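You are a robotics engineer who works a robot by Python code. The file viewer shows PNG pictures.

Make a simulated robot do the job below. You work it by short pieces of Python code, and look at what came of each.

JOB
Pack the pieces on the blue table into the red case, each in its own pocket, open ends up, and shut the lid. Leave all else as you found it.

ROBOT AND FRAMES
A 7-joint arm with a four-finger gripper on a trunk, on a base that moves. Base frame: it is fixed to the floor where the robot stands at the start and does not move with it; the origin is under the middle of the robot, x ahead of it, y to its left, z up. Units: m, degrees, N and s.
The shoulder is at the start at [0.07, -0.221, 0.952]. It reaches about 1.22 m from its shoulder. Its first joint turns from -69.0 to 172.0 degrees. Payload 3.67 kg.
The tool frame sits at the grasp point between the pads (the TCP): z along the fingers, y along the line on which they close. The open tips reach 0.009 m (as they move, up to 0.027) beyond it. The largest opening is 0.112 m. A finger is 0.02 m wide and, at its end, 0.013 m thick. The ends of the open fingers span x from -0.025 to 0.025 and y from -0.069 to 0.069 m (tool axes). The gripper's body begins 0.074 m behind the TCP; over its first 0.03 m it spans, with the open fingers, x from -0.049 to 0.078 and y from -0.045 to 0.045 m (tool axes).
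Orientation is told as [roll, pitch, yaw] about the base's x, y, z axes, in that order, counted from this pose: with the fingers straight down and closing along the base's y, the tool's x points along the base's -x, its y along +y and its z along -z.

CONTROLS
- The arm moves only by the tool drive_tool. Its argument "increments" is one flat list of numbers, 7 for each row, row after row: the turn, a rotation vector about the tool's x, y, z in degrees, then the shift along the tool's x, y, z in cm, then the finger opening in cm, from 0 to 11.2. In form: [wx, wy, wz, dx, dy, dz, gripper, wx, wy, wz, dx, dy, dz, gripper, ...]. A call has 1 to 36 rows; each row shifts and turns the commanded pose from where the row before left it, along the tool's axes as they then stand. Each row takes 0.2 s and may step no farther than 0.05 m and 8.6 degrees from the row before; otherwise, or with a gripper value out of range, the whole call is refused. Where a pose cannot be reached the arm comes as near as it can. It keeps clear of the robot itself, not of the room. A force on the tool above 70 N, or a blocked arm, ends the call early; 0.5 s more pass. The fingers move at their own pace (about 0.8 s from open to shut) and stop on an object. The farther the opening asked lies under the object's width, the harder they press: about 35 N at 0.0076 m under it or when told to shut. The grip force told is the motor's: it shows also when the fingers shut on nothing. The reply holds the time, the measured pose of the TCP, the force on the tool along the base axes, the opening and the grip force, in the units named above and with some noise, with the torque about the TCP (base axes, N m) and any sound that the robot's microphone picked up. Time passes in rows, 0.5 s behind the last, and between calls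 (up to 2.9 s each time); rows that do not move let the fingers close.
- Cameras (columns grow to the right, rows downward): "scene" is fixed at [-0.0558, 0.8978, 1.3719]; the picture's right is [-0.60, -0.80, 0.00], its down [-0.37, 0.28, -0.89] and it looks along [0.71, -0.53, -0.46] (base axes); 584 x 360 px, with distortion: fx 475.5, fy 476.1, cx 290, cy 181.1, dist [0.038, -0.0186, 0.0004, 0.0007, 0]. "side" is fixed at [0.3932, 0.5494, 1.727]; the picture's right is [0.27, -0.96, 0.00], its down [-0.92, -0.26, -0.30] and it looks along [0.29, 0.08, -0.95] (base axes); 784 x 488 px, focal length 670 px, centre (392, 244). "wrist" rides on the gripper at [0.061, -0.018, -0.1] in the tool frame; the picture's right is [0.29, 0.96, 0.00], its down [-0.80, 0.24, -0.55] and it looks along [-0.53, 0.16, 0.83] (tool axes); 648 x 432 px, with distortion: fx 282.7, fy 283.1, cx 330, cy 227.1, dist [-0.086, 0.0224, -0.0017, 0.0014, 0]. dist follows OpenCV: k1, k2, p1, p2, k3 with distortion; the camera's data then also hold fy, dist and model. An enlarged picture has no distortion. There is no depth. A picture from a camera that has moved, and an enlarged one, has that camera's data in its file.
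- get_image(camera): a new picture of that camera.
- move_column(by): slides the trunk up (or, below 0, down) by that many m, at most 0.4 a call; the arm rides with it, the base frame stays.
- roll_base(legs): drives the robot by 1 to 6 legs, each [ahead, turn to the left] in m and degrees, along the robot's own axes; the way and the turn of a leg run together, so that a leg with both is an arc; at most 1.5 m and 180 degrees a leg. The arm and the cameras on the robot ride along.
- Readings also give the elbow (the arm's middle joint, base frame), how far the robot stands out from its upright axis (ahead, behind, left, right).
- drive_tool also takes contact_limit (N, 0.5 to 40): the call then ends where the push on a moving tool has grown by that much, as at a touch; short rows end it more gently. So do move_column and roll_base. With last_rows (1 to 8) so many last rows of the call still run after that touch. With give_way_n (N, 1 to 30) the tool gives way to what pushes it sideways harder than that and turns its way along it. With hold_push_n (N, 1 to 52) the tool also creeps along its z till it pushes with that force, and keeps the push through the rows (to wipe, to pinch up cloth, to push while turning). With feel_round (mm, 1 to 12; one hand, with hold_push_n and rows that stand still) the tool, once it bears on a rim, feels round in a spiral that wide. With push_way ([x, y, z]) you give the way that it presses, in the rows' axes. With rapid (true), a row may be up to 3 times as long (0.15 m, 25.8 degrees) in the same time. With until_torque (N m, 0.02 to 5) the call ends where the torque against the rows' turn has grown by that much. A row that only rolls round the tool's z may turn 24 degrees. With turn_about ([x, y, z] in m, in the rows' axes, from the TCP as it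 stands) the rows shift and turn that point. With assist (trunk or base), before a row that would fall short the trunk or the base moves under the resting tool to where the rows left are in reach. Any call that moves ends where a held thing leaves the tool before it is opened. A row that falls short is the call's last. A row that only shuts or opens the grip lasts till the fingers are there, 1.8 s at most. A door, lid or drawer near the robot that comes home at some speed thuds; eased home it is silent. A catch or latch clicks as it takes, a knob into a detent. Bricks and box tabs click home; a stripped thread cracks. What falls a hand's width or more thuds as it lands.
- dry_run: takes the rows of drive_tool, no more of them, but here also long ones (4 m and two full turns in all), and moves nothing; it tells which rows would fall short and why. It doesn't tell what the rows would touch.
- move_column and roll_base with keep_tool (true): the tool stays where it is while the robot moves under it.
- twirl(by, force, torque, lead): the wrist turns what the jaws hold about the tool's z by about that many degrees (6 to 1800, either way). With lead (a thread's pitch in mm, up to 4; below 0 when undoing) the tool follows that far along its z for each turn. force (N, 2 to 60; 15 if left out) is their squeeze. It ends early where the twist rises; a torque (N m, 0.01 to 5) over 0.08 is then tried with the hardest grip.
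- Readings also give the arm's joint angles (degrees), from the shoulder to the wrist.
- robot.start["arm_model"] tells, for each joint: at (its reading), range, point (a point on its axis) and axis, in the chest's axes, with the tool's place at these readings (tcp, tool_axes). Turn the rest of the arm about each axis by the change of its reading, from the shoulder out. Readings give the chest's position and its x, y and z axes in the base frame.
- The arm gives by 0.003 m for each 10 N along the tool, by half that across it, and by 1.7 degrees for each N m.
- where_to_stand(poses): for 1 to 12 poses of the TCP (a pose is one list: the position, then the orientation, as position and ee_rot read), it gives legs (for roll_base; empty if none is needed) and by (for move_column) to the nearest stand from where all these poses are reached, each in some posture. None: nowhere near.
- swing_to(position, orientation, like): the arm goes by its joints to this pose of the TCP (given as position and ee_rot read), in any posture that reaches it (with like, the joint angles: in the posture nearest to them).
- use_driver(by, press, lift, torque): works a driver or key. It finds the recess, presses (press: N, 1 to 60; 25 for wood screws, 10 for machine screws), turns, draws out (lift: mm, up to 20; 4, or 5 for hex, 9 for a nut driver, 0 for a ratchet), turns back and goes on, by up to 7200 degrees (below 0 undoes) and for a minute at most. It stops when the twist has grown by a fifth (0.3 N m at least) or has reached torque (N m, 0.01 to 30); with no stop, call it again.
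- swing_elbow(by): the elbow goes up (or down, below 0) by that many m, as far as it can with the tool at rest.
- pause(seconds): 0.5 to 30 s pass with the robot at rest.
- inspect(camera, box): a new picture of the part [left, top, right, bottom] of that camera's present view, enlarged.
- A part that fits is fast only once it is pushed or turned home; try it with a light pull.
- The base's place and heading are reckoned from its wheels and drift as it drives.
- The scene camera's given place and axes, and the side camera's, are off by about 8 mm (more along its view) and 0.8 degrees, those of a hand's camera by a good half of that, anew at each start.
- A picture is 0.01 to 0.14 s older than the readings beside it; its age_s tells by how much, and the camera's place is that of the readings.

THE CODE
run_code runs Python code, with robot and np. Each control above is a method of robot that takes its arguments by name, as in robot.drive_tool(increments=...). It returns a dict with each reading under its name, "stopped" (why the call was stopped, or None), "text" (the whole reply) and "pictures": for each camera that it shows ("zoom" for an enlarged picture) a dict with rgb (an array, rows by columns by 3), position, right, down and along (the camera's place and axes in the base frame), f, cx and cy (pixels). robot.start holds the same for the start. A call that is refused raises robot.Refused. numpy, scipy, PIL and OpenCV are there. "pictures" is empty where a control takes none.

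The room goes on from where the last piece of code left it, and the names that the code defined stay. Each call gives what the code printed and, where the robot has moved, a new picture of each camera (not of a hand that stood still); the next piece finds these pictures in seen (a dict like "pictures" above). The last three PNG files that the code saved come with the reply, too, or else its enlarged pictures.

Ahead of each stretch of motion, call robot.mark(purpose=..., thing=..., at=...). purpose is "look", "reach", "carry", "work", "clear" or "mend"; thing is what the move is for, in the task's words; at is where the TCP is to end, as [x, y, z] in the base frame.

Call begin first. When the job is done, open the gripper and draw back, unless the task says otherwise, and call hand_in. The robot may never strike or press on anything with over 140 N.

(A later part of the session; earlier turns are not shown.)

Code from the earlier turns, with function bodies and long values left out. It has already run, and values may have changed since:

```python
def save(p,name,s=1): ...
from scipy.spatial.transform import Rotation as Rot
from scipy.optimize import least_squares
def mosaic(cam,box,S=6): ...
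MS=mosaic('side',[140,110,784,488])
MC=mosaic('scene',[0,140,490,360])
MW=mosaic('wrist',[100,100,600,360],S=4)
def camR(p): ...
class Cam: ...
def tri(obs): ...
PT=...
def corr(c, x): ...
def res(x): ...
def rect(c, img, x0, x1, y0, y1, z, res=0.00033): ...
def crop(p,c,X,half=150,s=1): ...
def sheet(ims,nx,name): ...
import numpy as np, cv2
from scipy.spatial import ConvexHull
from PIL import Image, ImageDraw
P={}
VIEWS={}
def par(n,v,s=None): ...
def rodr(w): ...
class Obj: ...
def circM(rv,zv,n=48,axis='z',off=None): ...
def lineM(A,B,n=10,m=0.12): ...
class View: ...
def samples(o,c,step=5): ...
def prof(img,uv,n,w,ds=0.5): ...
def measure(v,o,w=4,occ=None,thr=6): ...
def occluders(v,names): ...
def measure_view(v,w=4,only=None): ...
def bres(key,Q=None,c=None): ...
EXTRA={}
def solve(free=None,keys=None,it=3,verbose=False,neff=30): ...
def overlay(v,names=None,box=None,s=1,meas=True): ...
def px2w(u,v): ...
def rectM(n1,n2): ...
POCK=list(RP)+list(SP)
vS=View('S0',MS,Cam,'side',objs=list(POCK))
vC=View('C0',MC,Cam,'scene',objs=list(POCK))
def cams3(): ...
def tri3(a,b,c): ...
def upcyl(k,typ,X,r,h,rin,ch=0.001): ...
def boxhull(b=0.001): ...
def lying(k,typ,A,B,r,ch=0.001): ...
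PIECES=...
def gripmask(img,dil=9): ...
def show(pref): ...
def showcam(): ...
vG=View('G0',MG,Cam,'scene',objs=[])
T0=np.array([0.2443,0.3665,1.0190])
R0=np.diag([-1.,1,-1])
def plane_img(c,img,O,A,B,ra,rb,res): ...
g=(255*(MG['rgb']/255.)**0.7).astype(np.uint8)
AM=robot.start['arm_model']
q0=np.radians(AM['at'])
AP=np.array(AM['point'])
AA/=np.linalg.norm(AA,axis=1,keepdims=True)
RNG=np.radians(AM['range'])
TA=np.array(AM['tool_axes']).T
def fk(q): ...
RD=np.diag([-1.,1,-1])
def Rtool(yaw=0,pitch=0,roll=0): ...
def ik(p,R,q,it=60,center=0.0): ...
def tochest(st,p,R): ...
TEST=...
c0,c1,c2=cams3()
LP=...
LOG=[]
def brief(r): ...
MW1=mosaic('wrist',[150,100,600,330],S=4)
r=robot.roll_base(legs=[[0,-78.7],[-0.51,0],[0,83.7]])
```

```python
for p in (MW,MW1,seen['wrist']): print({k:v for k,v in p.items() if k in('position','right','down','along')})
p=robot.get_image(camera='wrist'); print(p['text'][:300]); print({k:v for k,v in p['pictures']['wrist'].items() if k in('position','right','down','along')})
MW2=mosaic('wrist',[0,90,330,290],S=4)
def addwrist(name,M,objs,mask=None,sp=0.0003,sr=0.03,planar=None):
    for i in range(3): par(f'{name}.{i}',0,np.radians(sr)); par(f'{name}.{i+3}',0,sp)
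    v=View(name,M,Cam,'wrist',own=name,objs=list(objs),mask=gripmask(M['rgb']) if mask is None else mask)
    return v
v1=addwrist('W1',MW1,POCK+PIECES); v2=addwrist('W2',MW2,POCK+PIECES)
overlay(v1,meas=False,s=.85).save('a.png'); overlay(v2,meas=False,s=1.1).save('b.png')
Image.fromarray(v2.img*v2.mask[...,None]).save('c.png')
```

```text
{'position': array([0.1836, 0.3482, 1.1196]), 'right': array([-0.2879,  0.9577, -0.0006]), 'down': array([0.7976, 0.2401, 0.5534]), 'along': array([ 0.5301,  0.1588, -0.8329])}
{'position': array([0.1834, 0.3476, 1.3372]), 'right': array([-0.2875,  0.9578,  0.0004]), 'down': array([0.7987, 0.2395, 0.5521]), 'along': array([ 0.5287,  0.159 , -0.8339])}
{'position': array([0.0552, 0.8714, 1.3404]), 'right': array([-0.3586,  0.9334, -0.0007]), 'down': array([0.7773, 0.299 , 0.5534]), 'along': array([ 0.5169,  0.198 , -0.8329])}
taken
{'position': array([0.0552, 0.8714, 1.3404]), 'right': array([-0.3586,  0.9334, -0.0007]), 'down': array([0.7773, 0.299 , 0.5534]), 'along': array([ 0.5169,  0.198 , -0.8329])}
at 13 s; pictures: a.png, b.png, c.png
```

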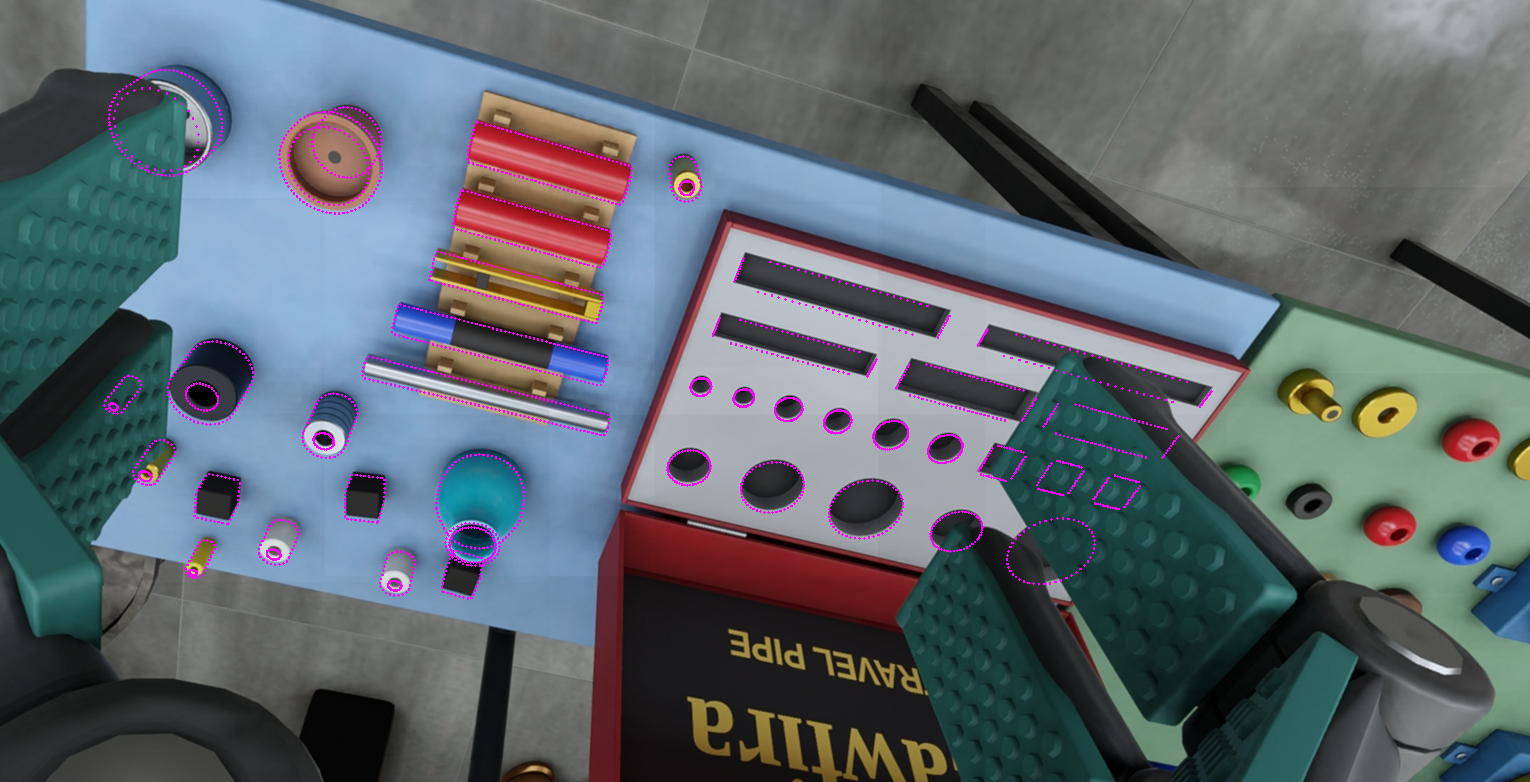

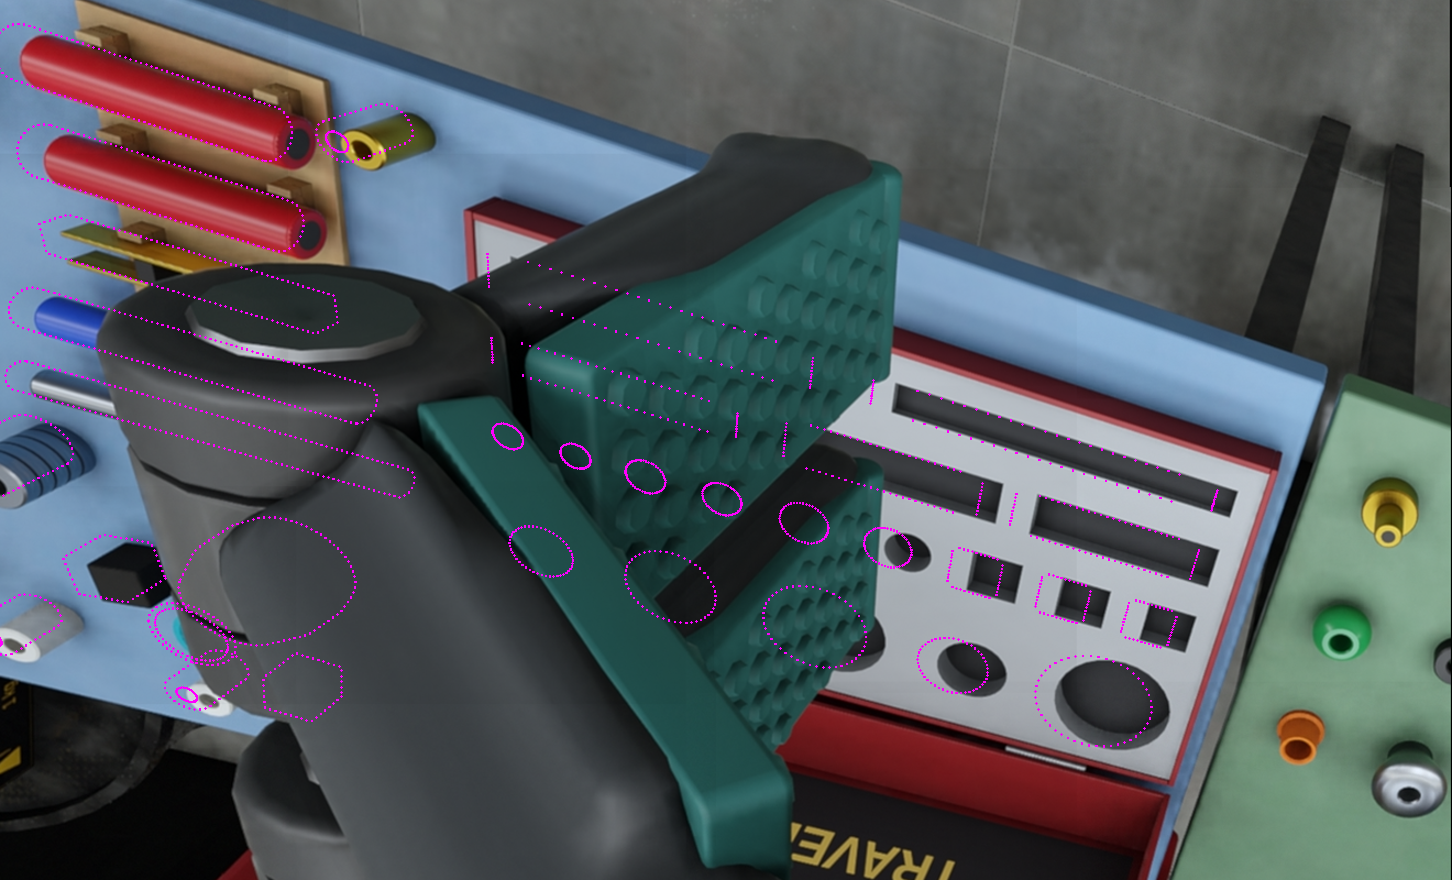

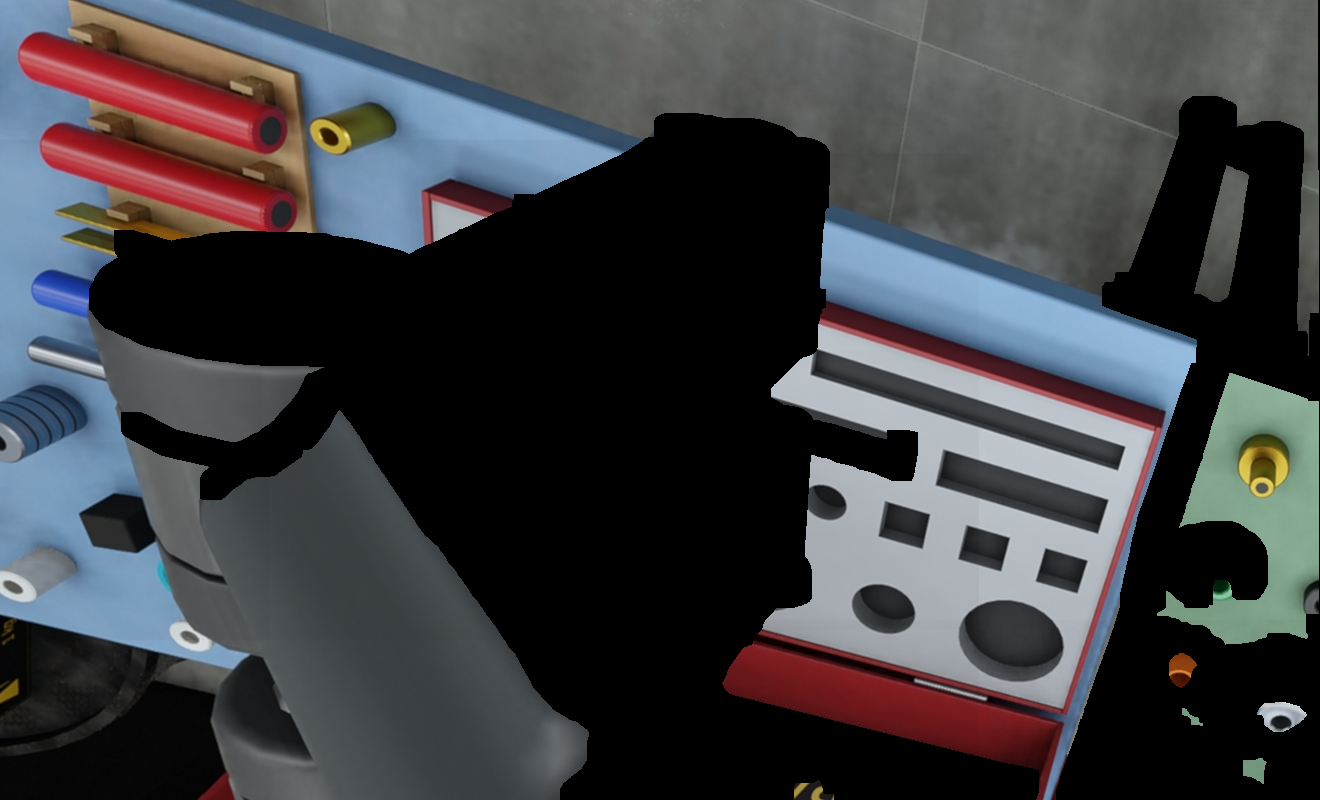

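```python
for n in ('odo.x','odo.y'): par(n,0,0.03)
par('odo.a',0,0.03)
ODO0=np.array([0.5,0.5,0])
def odoRT(Q=None):
    Q=Q or P; R=rodr([0,0,Q['odo.a']]); return R,ODO0-R@ODO0+[Q['odo.x'],Q['odo.y'],0]
def _camera(s,Q=None):
    Q=Q or P
    c=s.c0; x=np.array([Q[n] for n in s.cn[:6]]); R=c.R@rodr(x[:3]); t=c.t+c.R@x[3:]
    if s.on:
        y=np.array([Q[n] for n in s.on]); R=rodr(y[:3])@R; t=t+y[3:]
    if len(s.cn)>6:
        Ro,to=odoRT(Q); R=Ro@R; t=Ro@t+to
    o=s.Cam.__new__(s.Cam); o.__dict__.update(c.__dict__); o.R=R;o.t=t
    return o
View.camera=_camera
RCT=RD.T@(camR(MW)+camR(MW1))/2; u_,_,vt_=np.linalg.svd(RCT); RCT=u_@vt_; TCT=np.array([0.061,-0.018,-0.1])
print(RCT.T)
def tip(w): return -0.0287+np.sqrt(0.0554**2-(w/2+0.0126-0.028)**2)
def gripparts(w,m=0.0):
    parts=[]; tp=tip(w); ky,kz=w/2+.0126,tp-.0478
    for s in(-1,1):
        for f in(-1,1):
            parts.append([[f*x,s*y,z] for x in(.005-m,.025+m) for y in(w/2-m,w/2+.013+m) for z in(tp-.046,tp+m)])
            parts.append([[f*x,s*(ky+(.0075+m)*np.cos(a)),kz+(.0075+m)*np.sin(a)] for x in(.003-m,.028+m) for a in np.arange(0,6.28,.5)])
            d=np.array([ky-.028,kz+.0765]);d/=np.linalg.norm(d);n=np.array([d[1],-d[0]])
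            parts.append([[f*x,s*(c[0]+k*n[0]),c[1]+k*n[1]] for x in(.005-m,.026+m) for c in(np.array([.028,-.0765]),np.array([ky,kz])-d*.006) for k in(-.0126-m,.006+m)])
        parts.append([[x,s*(.028+(.0075+m)*np.cos(a)),-.0765+(.0075+m)*np.sin(a)] for x in(-.03,.03+m) for a in np.arange(0,6.28,.5)])
    parts.append([[x,y,z] for x in(-.035,.032+m) for y in(-.036-m,.036+m) for z in(-.079+m,-.105)])
    return [np.array(p) for p in parts]
def toolcam(p):
    x=np.array([P[f'wrist.{i}'] for i in range(6)])
    return Cam(p,R=RCT@rodr(x[:3]),t=TCT+RCT@x[3:])
def geomask(p,w,m=0.0012):
    c=toolcam(p); H,W=p['rgb'].shape[:2]; M=np.ones((H,W),np.uint8)
    for q in gripparts(w,m):
        z=(q-c.t)@c.R[:,2]; q=q+np.maximum(0.004-z,0)[:,None]*c.R[:,2]
        uv=c.proj(q); cv2.fillConvexPoly(M,np.clip(uv[ConvexHull(uv).vertices],-30000,30000).astype(np.int32),0)
    M[cv2.dilate((np.asarray(p['rgb']).max(2)==0).astype(np.uint8),np.ones((15,15),np.uint8))>0]=0 if False else M[cv2.dilate((np.asarray(p['rgb']).max(2)==0).astype(np.uint8),np.ones((15,15),np.uint8))>0]
    return M
for nm in ('W1','W2'): VIEWS.pop(nm)
def addwrist(name,M,objs,w,sp=0.0008,sr=0.06,odo=True):
    for i in range(3): par(f'{name}.{i}',0,np.radians(sr)); par(f'{name}.{i+3}',0,sp)
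    v=View(name,M,Cam,'wrist',own=name,objs=list(objs),mask=geomask(M,w)); v.w=w
    if odo: v.cn=v.cn+['odo.x','odo.y','odo.a']
    return v
vW=addwrist('W0',MW,POCK+PIECES,.112,odo=False); v1=addwrist('W1',MW1,POCK+PIECES,.112,odo=False); v2=addwrist('W2',MW2,POCK+PIECES,.112)
def seed(v,pairs,free):
    # pairs: (world point, pixel)
    def f(x):
        for n,a in zip(free,x): P[n]=a
        c=v.camera(); return np.concatenate([c.proj(np.array(X))[0]-uv for X,uv in pairs])
    s=least_squares(f,[P[n] for n in free],x_scale=0.01); print('seed',s.x,np.abs(f(s.x)).max())
pk=lambda k:[P[k+'.x'],P[k+'.y'],P['zf']]
seed(v2,[(pk('P1'),np.array([1112,704])/1.1),(pk('P2'),np.array([971,670])/1.1),(pk('S1'),np.array([1167,626])/1.1),([P['b2.x'],P['b2.y'],P['zt']+P['brass.h']],np.array([363,150])/1.1)],['odo.x','odo.y','odo.a'])
P['cup.x'],P['cup.y'],P['cup.h']=0.4165,0.1395,0.036
for w in (6,4,3,3):
    for v in (vS,vC,vW,v1,v2): measure_view(v,w)
    ix,C=solve(it=2)
show(['zt','zf','cyaw','odo','W0','W1','W2','cup','P1','P5','b2','y1']); showcam()
im=v1.img.copy(); im[v1.mask==0]=im[v1.mask==0]//2+[60,0,0]; Image.fromarray(im).save('c.png')
overlay(v1,meas=False,s=.85).save('a.png'); overlay(v2,meas=False,s=1.1).save('b.png')
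```

```text
[[ 0.2877  0.9577  0.0001]
 [-0.7981  0.2398 -0.5527]
 [-0.5294  0.1589  0.8334]]
seed [ 0.0004 -0.0107 -0.0041] 0.9549607545619665
zt {'zt': 721.75} []
zf {'zf': 745.73} []
cyaw {'cyaw': 0.45} []
odo {'x': 0.57, 'y': -12.93, 'a': -3.17} []
W0 {'0': 0.1, '3': -0.19, '1': 0.54, '4': -0.5, '2': -0.1, '5': -0.07} []
W1 {'0': -0.65, '3': 0.21, '1': -1.01, '4': 0.43, '2': 0.25, '5': 1.01} []
W2 {'0': 0.79, '3': 0.0, '1': 0.75, '4': -0.01, '2': -0.01, '5': -0.83} []
cup {'x': 416.34, 'y': 142.41, 'r': 27.65, 'h': 37.7, 'ri': 25.16} [('C0', 124, 0.46), ('W1', 28, 0.25)]
P1 {'x': 564.81, 'y': 837.93, 'r': 34.54} [('S0', 48, 0.17), ('C0', 5, 0.82), ('W2', 23, 0.18)]
P5 {'x': 569.24, 'y': 529.38, 'r': 16.19} [('S0', 48, 0.15), ('C0', 48, 0.15), ('W0', 48, 0.25), ('W1', 48, 0.32)]
b2 {'x': 360.64, 'y': 453.51} [('C0', 101, 0.33), ('W0', 78, 0.14), ('W1', 62, 0.21), ('W2', 19, 0.11)]
y1 {'x': 772.97, 'y': 179.86} [('S0', 90, 0.27), ('C0', 72, 0.3)]
side [-0.0129  0.1642 -0.0755] [-1.5126 -3.0344  9.2984]
scene [0.2454 0.833  0.5817] [ 1.9012  3.5084 -6.0064]
wrist [0.1488 0.4638 0.0938] [-1.1734  0.8055 -2.5591]
at 13 s; pictures: c.png, a.png, b.png
```

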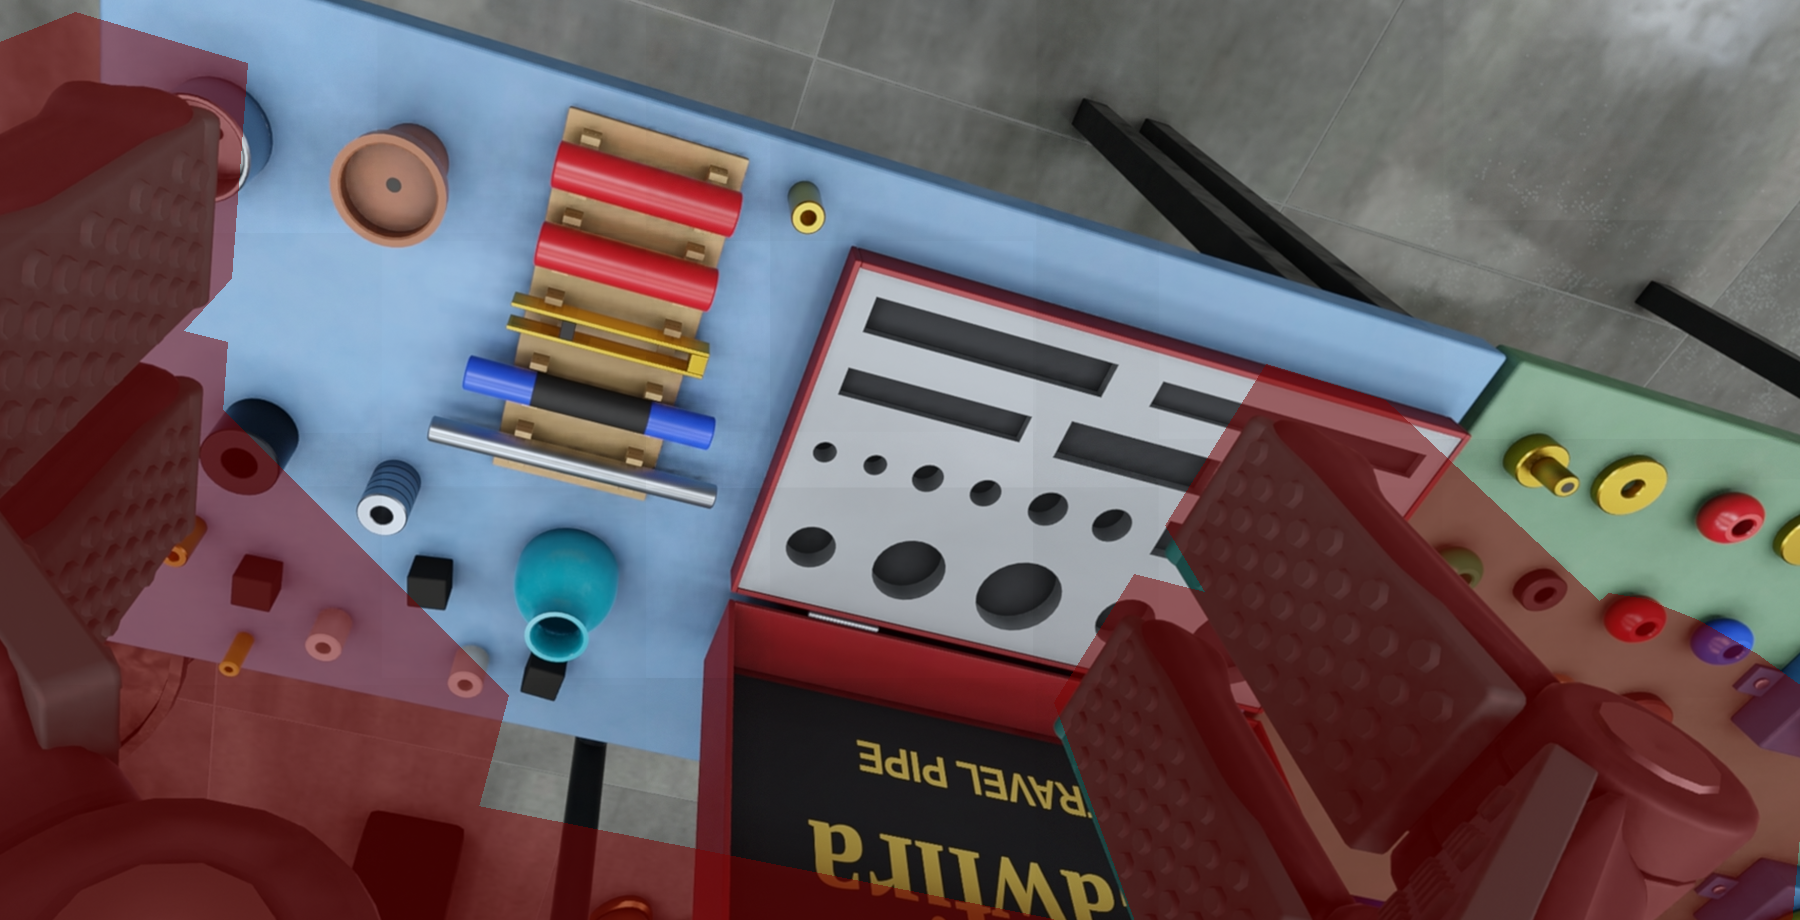

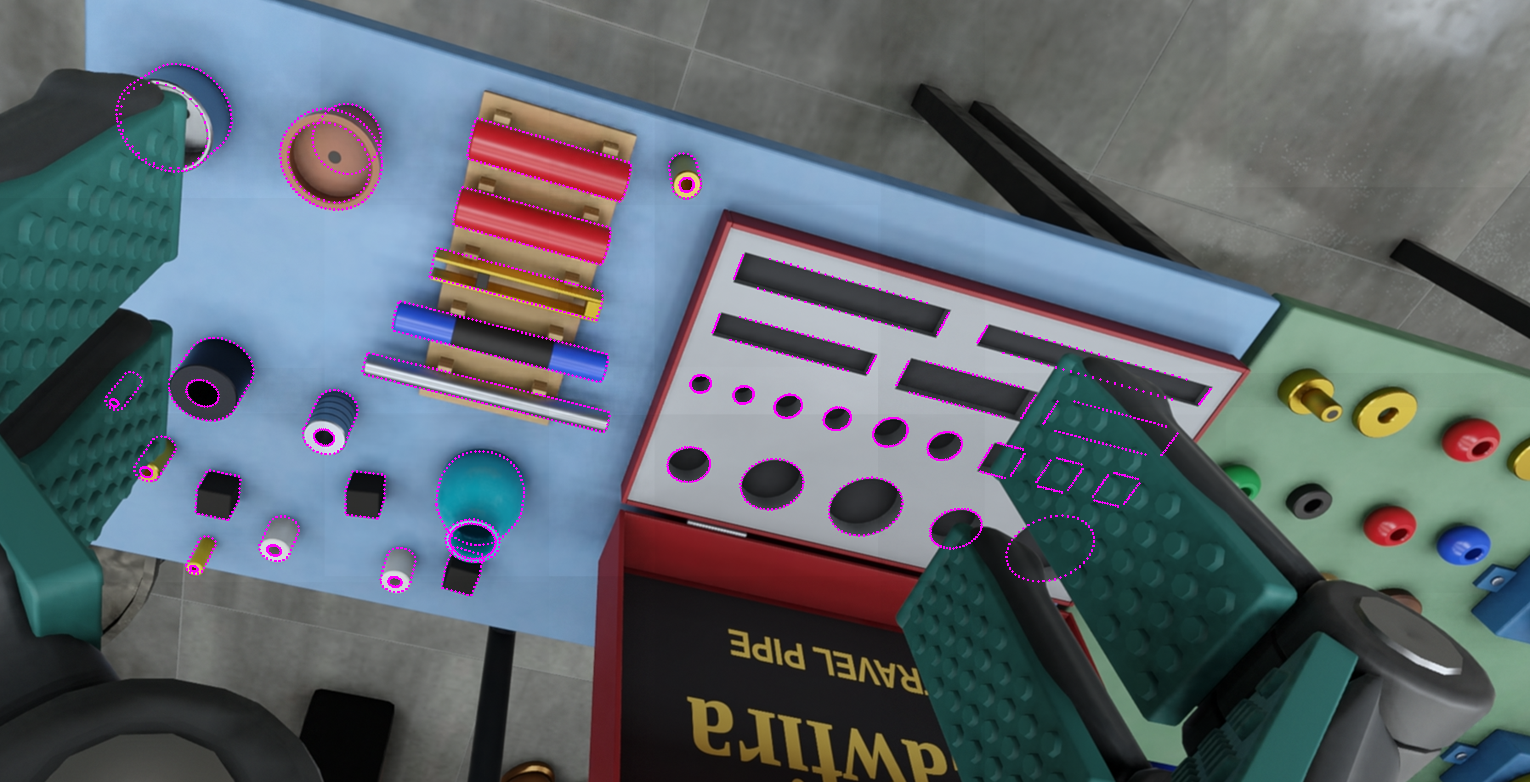

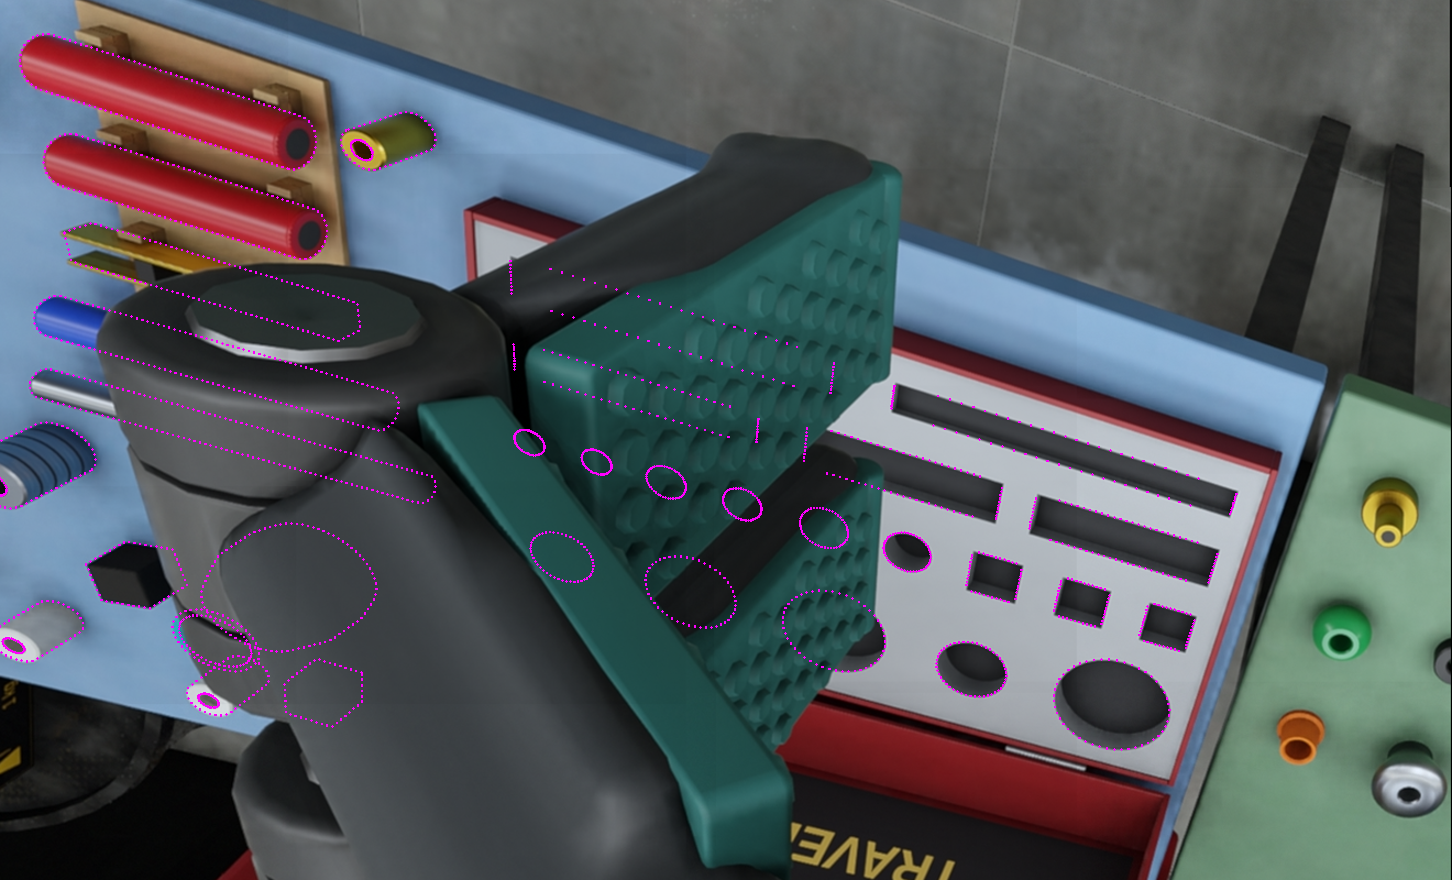

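```python
MPL=mosaic('wrist',[90,115,220,300],S=6); MPR=mosaic('wrist',[400,195,580,385],S=6)
def br(M,g=0.55): return (255*(M['rgb']/255.)**g).astype(np.uint8)
def padimgs(w=.056,res=0.00008):
    a=plane_img(toolcam(MPL),br(MPL),np.array([0,-w,0]),np.array([-1.,0,0]),np.array([0,0,1.]),(-.032,.032),(-.045,.015),res)
    b=plane_img(toolcam(MPR),br(MPR),np.array([0,w,0]),np.array([1.,0,0]),np.array([0,0,1.]),(-.032,.032),(-.045,.015),res)
    sheet([a,b],2,'a.png')
padimgs()
sheet([Image.fromarray(br(MPL)),Image.fromarray(br(MPR))],2,'b.png')
```

```text
at 13 s; pictures: a.png
```

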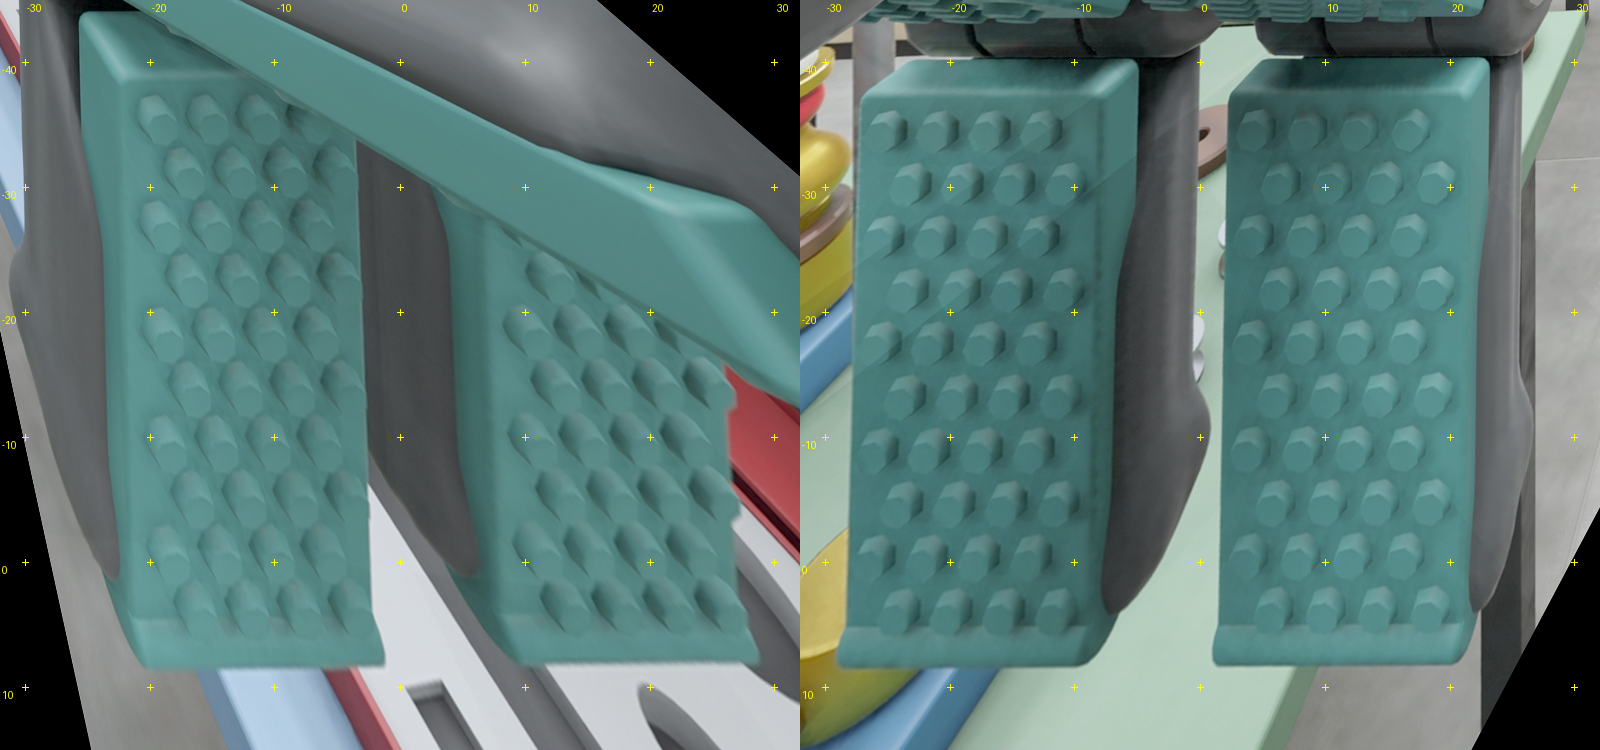

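```python
cL,cR=toolcam(MPL),toolcam(MPR)
OB=[]
def addst(side,f,row,pts):
    for i,(u,v) in enumerate(pts):
        a=-.032+(u-(800 if side>0 else 0))*8e-5; z=-.045+v*8e-5
        X=np.array([side*a,side*.056,z]); c=cR if side>0 else cL
        OB.append((side,f,row,i,c.proj(X)[0]))
addst(1,1,0,[(1271,612),(1323,612),(1376,611),(1428,611)]); addst(1,1,8,[(1277,186),(1329,185),(1381,184),(1433,183)]); addst(1,1,9,[(1252,133),(1304,132),(1357,131),(1410,130)]); addst(1,1,1,[(1244,558),(1297,558),(1349,557),(1401,557)])
addst(1,-1,0,[(899,613),(951,613),(1002,612),(1054,612)]); addst(1,-1,8,[(909,186),(961,185),(1013,184),(1064,184)]); addst(1,-1,9,[(886,132),(937,131),(989,131),(1040,130)]); addst(1,-1,1,[(874,559),(926,559),(978,558),(1030,558)])
addst(-1,-1,0,[(198,616),(248,615),(298,614),(348,613)]); addst(-1,-1,8,[(186,180),(236,179),(286,178),(336,177)]); addst(-1,-1,1,[(172,560),(222,559),(272,558),(322,557)]); addst(-1,-1,9,[(160,125),(210,124),(260,123)])
addst(-1,1,0,[(567,615),(617,614),(667,613),(717,612)]); addst(-1,1,1,[(541,560),(591,559),(641,558),(690,557)])
def f(x):
    dt=x[:3];y0,tl,px,pz,off,xf=x[3:9]; dr=x[9:12]; r=[]
    for side,fi,row,i,uv in OB:
        z=0.004-row*pz; a=fi*xf+(i-1.5)*px+(off if row%2==0 else -off)
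        X=np.array([side*a,side*(y0-tl*(z-.004)),z]); c=cR if side>0 else cL
        r+=list(Cam(c.p,R=rodr(dr)@c.R,t=c.t+dt).proj(X)[0]-uv)
    return np.r_[r,(xf-.015)/.0001,(y0-.056)/.0002,dr/np.radians([.03,.03,.15])]
s=least_squares(f,[0,0,0,.056,0,.0042,.0043,.001,.015,0,0,0],x_scale=.001); print(s.x*1000,np.std(s.fun),np.degrees(s.x[9:]))
tcam=cR.t+s.x[:3]; print('camera in tool',tcam,'was',cR.t)
def camtool(): return TCT+RCT@np.array([P[f'wrist.{i}'] for i in (3,4,5)])
EXTRA['pads']=([f'wrist.{i}' for i in (3,4,5)],lambda:(camtool()-tcam)/[.0004,.0003,.0008])
for w in (3,):
    ix,C=solve(it=3)
    for v in (vW,v1,v2): v.mask=geomask(v.p,v.w)
    for v in (vS,vC,vW,v1,v2): measure_view(v,w)
    ix,C=solve(it=2)
show(['zt','zf','cyaw','odo','W0','W1','W2','cup','P1','P5','b2','y1']); showcam(); print(camtool())
padimgs()
plane_img(vG.camera(),g,T0+R0@[0.025,0,0],R0[:,1],R0[:,2],(-.11,.11),(-.15,.03),0.00018).save('b.png')
```

```text
[ 3.8633 -0.2356 -0.3302 56.1402 21.5596  4.1339  4.2029  1.0072 14.8677  0.4716  0.428  -3.1853] 1.0663318177452625 [ 0.027   0.0245 -0.1825]
camera in tool [ 0.0652 -0.0196 -0.1029] was [ 0.0614 -0.0193 -0.1026]
zt {'zt': 721.73} []
zf {'zf': 745.75} []
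cyaw {'cyaw': 0.37} []
odo {'x': 1.18, 'y': -11.81, 'a': -3.5} []
W0 {'0': 0.29, '3': -0.13, '1': 0.63, '4': -0.43, '2': -0.17, '5': -0.1} []
W1 {'0': -0.43, '3': 0.28, '1': -0.99, '4': 0.36, '2': 0.27, '5': 1.17} []
W2 {'0': 0.4, '3': 0.0, '1': 0.62, '4': -0.01, '2': -0.01, '5': -0.94} []
cup {'x': 412.53, 'y': 141.85, 'r': 27.71, 'h': 37.97, 'ri': 25.34} [('C0', 125, 0.27), ('W1', 41, 0.24)]
P1 {'x': 561.98, 'y': 837.79, 'r': 34.56} [('S0', 48, 0.16), ('C0', 5, 0.85), ('W2', 43, 0.19)]
P5 {'x': 565.98, 'y': 528.98, 'r': 16.2} [('S0', 48, 0.15), ('C0', 48, 0.14), ('W0', 48, 0.25), ('W1', 48, 0.31)]
b2 {'x': 357.12, 'y': 453.32} [('C0', 101, 0.35), ('W0', 78, 0.13), ('W1', 62, 0.2), ('W2', 76, 0.32)]
y1 {'x': 769.4, 'y': 178.92} [('S0', 90, 0.28), ('C0', 72, 0.31)]
side [-0.0124  0.1879  0.0003] [-2.2727 -0.1336  7.6137]
scene [0.2409 0.9026 0.6172] [ 3.2365  4.3982 -8.9258]
wrist [0.1539 0.434  0.1558] [-0.3119 -2.0543 -4.9087]
[ 0.0651 -0.0196 -0.103 ]
at 13 s; pictures: a.png, b.png
```

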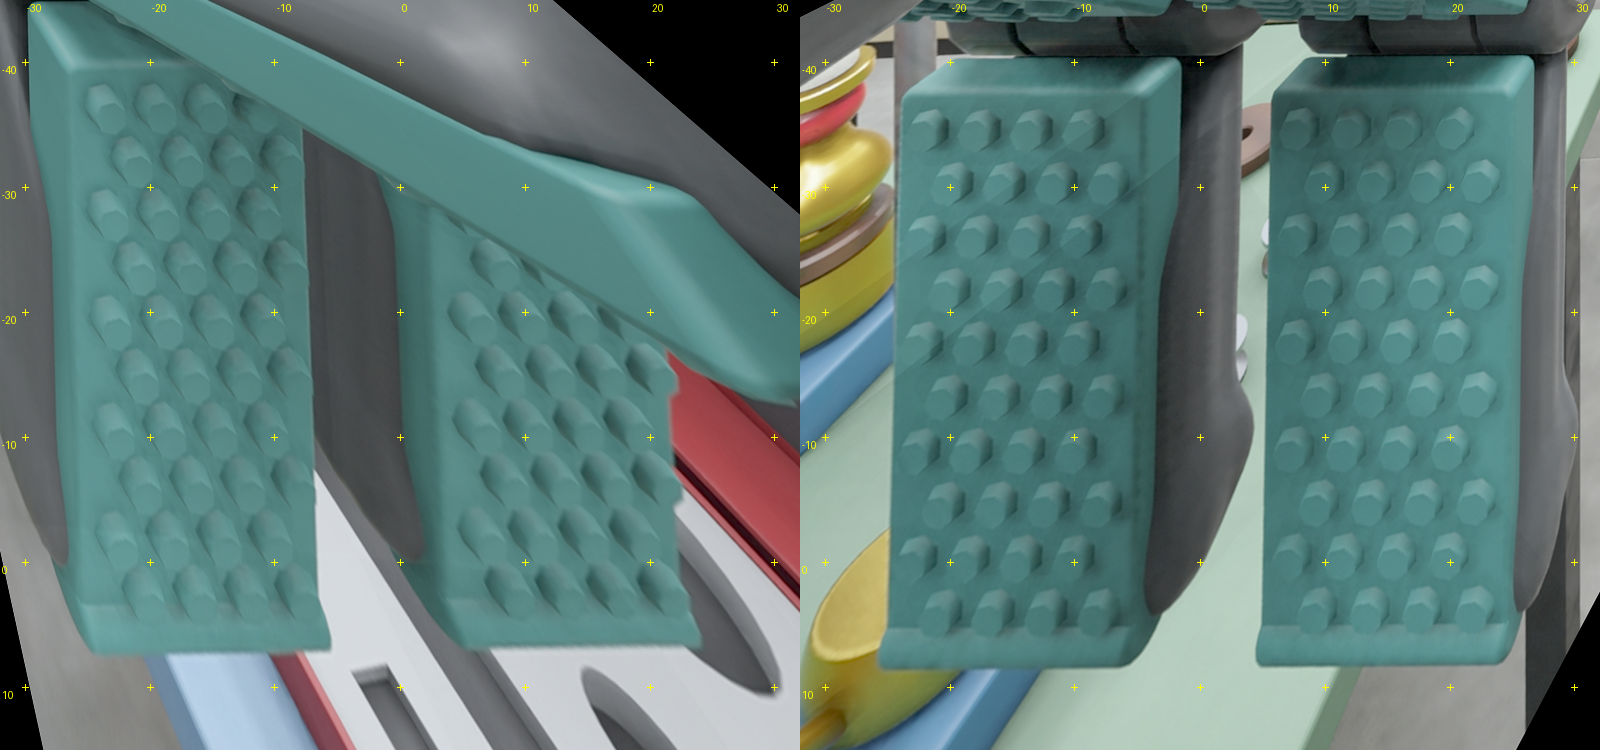

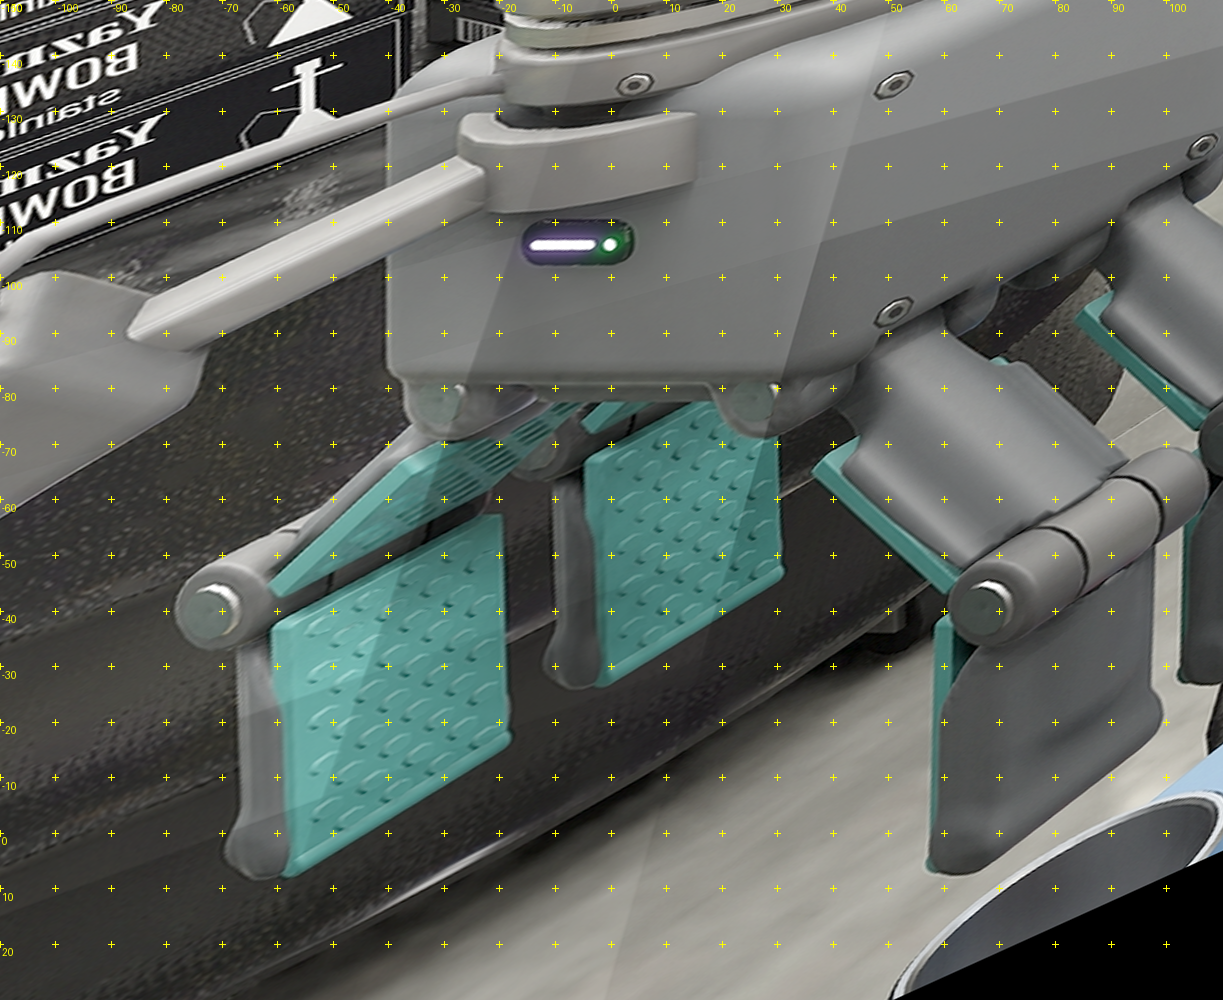

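```python
tcam[2]=-0.1019
ix,C=solve(it=2)
def w2o(X): R,t=odoRT(); return R.T@(np.array(X,float)-t)
def o2w(X): R,t=odoRT(); return R@np.array(X,float)+t
def Rread(r): return Rot.from_euler('xyz',r['ee_rot'],degrees=True).as_matrix()@RD
def eul(R): return Rot.from_matrix(R@RD.T).as_euler('xyz',degrees=True)
def toolfromcam(p):
    R=camR(p)@RCT.T; return np.array(p['position'])-R@TCT,R
pc,Rc=toolfromcam(MW2); print(pc,eul(Rc),LOG[-1]['position'])
CMD={'p':(pc+np.array(LOG[-1]['position']))/2,'R':Rtool(4.3),'g':11.2}
def curve(pts,rad):
    pts=[np.array(p,float) for p in pts]; out=[pts[0]]
    rad=[rad]*(len(pts)-2) if np.isscalar(rad) else rad
    def line(a,b):
        n=max(1,int(np.linalg.norm(b-a)/0.0005)); return [a+(b-a)*k/n for k in range(1,n+1)]
    for i in range(1,len(pts)-1):
        a,b,c=pts[i-1],pts[i],pts[i+1]; l1=np.linalg.norm(b-out[-1]); l2=np.linalg.norm(c-b)
        r=rad[i-1]; r1,r2=(r,r) if np.isscalar(r) else r
        r1=min(r1,l1); r2=min(r2,l2*(0.5 if i<len(pts)-2 else 1))
        A=b+(a-b)/np.linalg.norm(a-b)*r1; B=b+(c-b)/l2*r2
        out+=line(out[-1],A); n=max(4,int((r1+r2)/0.0005))
        out+=[(1-t)**2*A+2*t*(1-t)*b+t*t*B for t in np.arange(1,n+1)/n]
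    out+=line(out[-1],pts[-1]); X=np.array(out)
    keep=np.r_[True,np.linalg.norm(np.diff(X,axis=0),axis=1)>1e-7]
    return X[keep]
def plan(pts,R1=None,rad=0.04,vmax=0.235,acc=0.45,slow0=(0,1),slow1=(0,1),rot=(0.0,1.0),start=None):
    """pts in odometry frame; returns list of (p,R,s)"""
    p0,R0_=(CMD['p'],CMD['R']) if start is None else start
    R1=R0_ if R1 is None else R1
    X=curve([p0]+list(pts),rad); ds=np.linalg.norm(np.diff(X,axis=0),axis=1); s=np.r_[0,np.cumsum(ds)]; L=s[-1]
    rv=Rot.from_matrix(R0_.T@R1).as_rotvec()
    a_,b_=rot; 
    if a_<0 or b_<=0: a_,b_=abs(a_)/L,1-abs(b_)/L      # negative: metres from the ends
    u=np.clip((s/L-a_)/(b_-a_),0,1); u=u*u*(3-2*u)
    v=np.full(len(s),vmax)
    if len(s)>4:
        T=np.diff(X,axis=0)/ds[:,None]; k=np.linalg.norm(np.diff(T,axis=0),axis=1)/(0.5*(ds[1:]+ds[:-1])); v[1:-1]=np.minimum(v[1:-1],np.sqrt(0.6/np.maximum(k,1e-6)))
    dth=np.abs(np.gradient(u,s))*np.linalg.norm(rv); v=np.minimum(v,np.radians(40)/np.maximum(dth,1e-6))
    v[s<slow0[0]]=np.minimum(v[s<slow0[0]],slow0[1]); v[s>L-slow1[0]]=np.minimum(v[s>L-slow1[0]],slow1[1]); v[0]=v[-1]=0
    if len(v)==2: return [(X[-1],R1,L)]
    for i in range(1,len(v)): v[i]=min(v[i],np.sqrt(v[i-1]**2+2*acc*ds[i-1]))
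    for i in range(len(v)-2,-1,-1): v[i]=min(v[i],np.sqrt(v[i+1]**2+2*acc*ds[i]))
    t=np.r_[0,np.cumsum(ds/np.maximum(0.5*(v[1:]+v[:-1]),1e-4))]; n=max(1,int(np.ceil(t[-1]/0.2-0.05)))
    out=[]
    for tk in np.arange(1,n+1)/n*t[-1]:
        sk=np.interp(tk,t,s); out.append((np.array([np.interp(sk,s,X[:,j]) for j in range(3)]),R0_@rodr(rv*np.interp(sk,s,u)),sk))
    return out
def torows(seq,grip):
    p,R=CMD['p'],CMD['R']; rows=[]
    for i,(p1,R1,*_) in enumerate(seq):
        g=grip[i] if hasattr(grip,'__len__') else grip
        rows.append(list(np.degrees(Rot.from_matrix(R.T@R1).as_rotvec()))+list(R.T@(p1-p)*100)+[g]); p,R=p1,R1
    return np.array(rows)
def run(seq,grip,**kw):
    rows=torows(seq,grip)
    r=robot.drive_tool(increments=[float(a) for a in rows.ravel()],**kw)
    CMD['p'],CMD['R'],CMD['g']=seq[-1][0].copy(),seq[-1][1].copy(),rows[-1,6]
    brief(r); LOG[-1]['cmd']=(CMD['p'].copy(),CMD['R'].copy())
    print('  rows',len(rows),'read-cmd mm',(np.array(r['position'])-CMD['p'])*1000,'deg',np.degrees(Rot.from_matrix(Rread(r)@CMD['R'].T).as_rotvec()),'q',r['joint angles'],'elbow',r['elbow'])
    if r['stopped']: print(r['text'])
    return r
def dry(seq,grip=5):
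    rows=torows(seq,grip); r=robot.dry_run(increments=[float(a) for a in rows.ravel()]); print(len(rows),r['text']); return r
show(['zt','zf','red2','red1','L1','L2','odo'])
tgt=w2o([P['red2.x'],P['red2.y'],0.87]); Rg=Rtool(-90+np.degrees(P['red2.yaw']-P['odo.a']))
seq=plan([[0.33,0.55,1.02],tgt+[0,0,0.05],tgt],Rg,rad=[0.2,0.05],rot=(0,0.92))
print(np.array([np.r_[s[0],eul(s[1])[2]] for s in seq]))
r=dry(seq); print({k:v for k,v in r.items() if k!='text'})
```

```text
[0.1148 0.8939 1.2405] [-0.0161 -0.0585  4.2969] [0.115, 0.8956, 1.239]
zt {'zt': 720.78} []
zf {'zf': 744.81} []
red2 {'x': 370.67, 'y': 368.27, 'z': 744.94, 'yaw': 0.39} [('C0', 144, 0.39), ('W0', 124, 0.16), ('W1', 95, 0.31), ('W2', 115, 0.25)]
red1 {'x': 415.51, 'y': 368.57, 'z': 744.95, 'yaw': 0.43} [('C0', 141, 0.25), ('W0', 128, 0.25), ('W1', 91, 0.3), ('W2', 57, 0.33)]
L1 {'x': 445.59, 'y': 819.15, 'a': 13.31, 'b': 50.64} [('S0', 68, 0.08), ('W2', 67, 0.31)]
L2 {'x': 446.35, 'y': 699.63, 'a': 13.29, 'b': 50.65} [('S0', 68, 0.17), ('W1', 56, 0.24), ('W2', 33, 0.24)]
odo {'x': 1.2, 'y': -11.77, 'a': -3.51} []
[[  0.119    0.8882   1.2355   4.2485]
 [  0.1313   0.8685   1.223    3.4999]
 [  0.1512   0.8366   1.2027   0.5437]
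 [  0.1728   0.8019   1.1806  -4.7674]
 [  0.1944   0.7673   1.1585 -11.8626]
 [  0.2147   0.7348   1.1378 -19.7649]
 [  0.233    0.7054   1.119  -27.6683]
 [  0.2503   0.6775   1.1013 -35.5718]
 [  0.2667   0.6499   1.0838 -43.4752]
 [  0.2825   0.6221   1.0663 -51.3786]
 [  0.2982   0.593    1.0481 -59.282 ]
 [  0.3138   0.5616   1.0286 -67.1854]
 [  0.3296   0.526    1.0067 -75.0366]
 [  0.3435   0.4881   0.9838 -81.7523]
 [  0.3536   0.4491   0.9608 -86.5867]
 [  0.3627   0.4103   0.9369 -89.1231]
 [  0.3685   0.3857   0.9043 -89.4039]
 [  0.3698   0.3799   0.8788 -89.4039]
 [  0.3699   0.3796   0.87   -89.4039]]
19 every row is in reach
{'stopped': None, 'every row is in reach': '', 'pictures': {}}
at 13 s; pictures: scene, wrist, side
```

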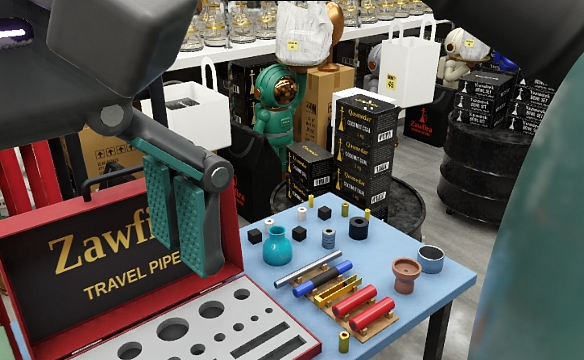

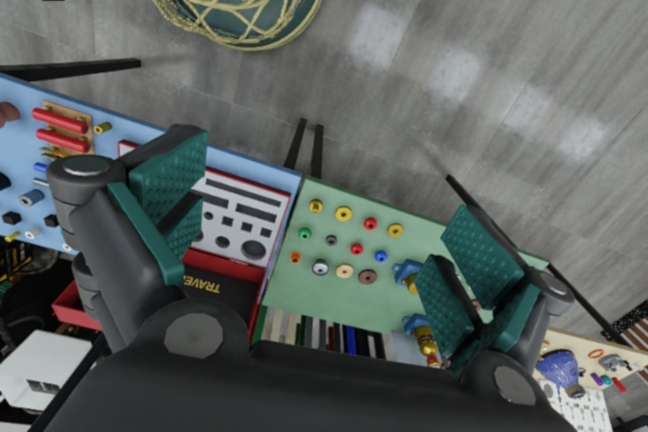

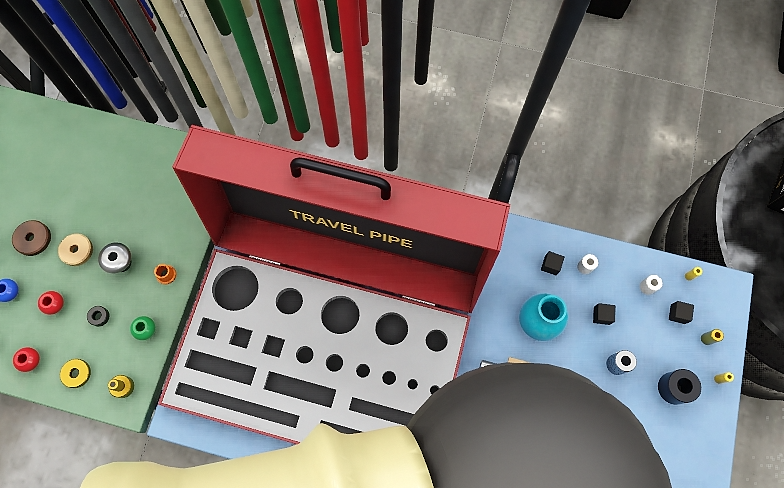

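```python
tgt=w2o([P['red2.x'],P['red2.y'],0.845])
seq=plan([[0.33,0.55,1.02],tgt+[0,0,0.06],tgt],Rg,rad=[0.2,0.05],rot=(0,0.92))
robot.mark(purpose='reach',thing='first red tube',at=[float(a) for a in w2o([P['red2.x'],P['red2.y'],0.7675])])
r=run(seq,3.3)
NV=[2]
def snap(objs,w,box=(60,0,600,330),S=3):
    NV[0]+=1; nm=f'W{NV[0]}'
    M=mosaic('wrist',list(box),S=S)
    v=addwrist(nm,M,objs,w); v.cmd=(CMD['p'].copy(),CMD['R'].copy()); v.read=LOG[-1]
    pc,Rc=toolfromcam(M); print(nm,'camread-cmd mm',(pc-CMD['p'])*1000,'deg',np.degrees(Rot.from_matrix(Rc@CMD['R'].T).as_rotvec()))
    return v
v3=snap(POCK+PIECES,r['width'])
im=overlay(v3,meas=False); im.save('a.png')
im=v3.img.copy(); im[v3.mask==0]=im[v3.mask==0]//2+[60,0,0]; Image.fromarray(im).save('b.png')
```

```text
t 17.5 pos [0.3682, 0.3802, 0.8459] rot [-0.1, 0.1, -89.5] F [0.5, -0.4, 0.5] M [0.0, 0.02, -0.03] w 0.0333 gf 0.1 stopped None
  rows 19 read-cmd mm [-1.6932  0.6181  0.9   ] deg [ 0.099  0.101 -0.096] q [98.6, 54.3, 64.4, 140.9, 78.6, 74.4, 0.7] elbow [0.3409, -0.0814, 1.2068]
W3 camread-cmd mm [-1.7027 -0.7491  1.0067] deg [-0.0909 -0.0309  0.0028]
at 17 s; pictures: scene, wrist, side, a.png, b.png
```

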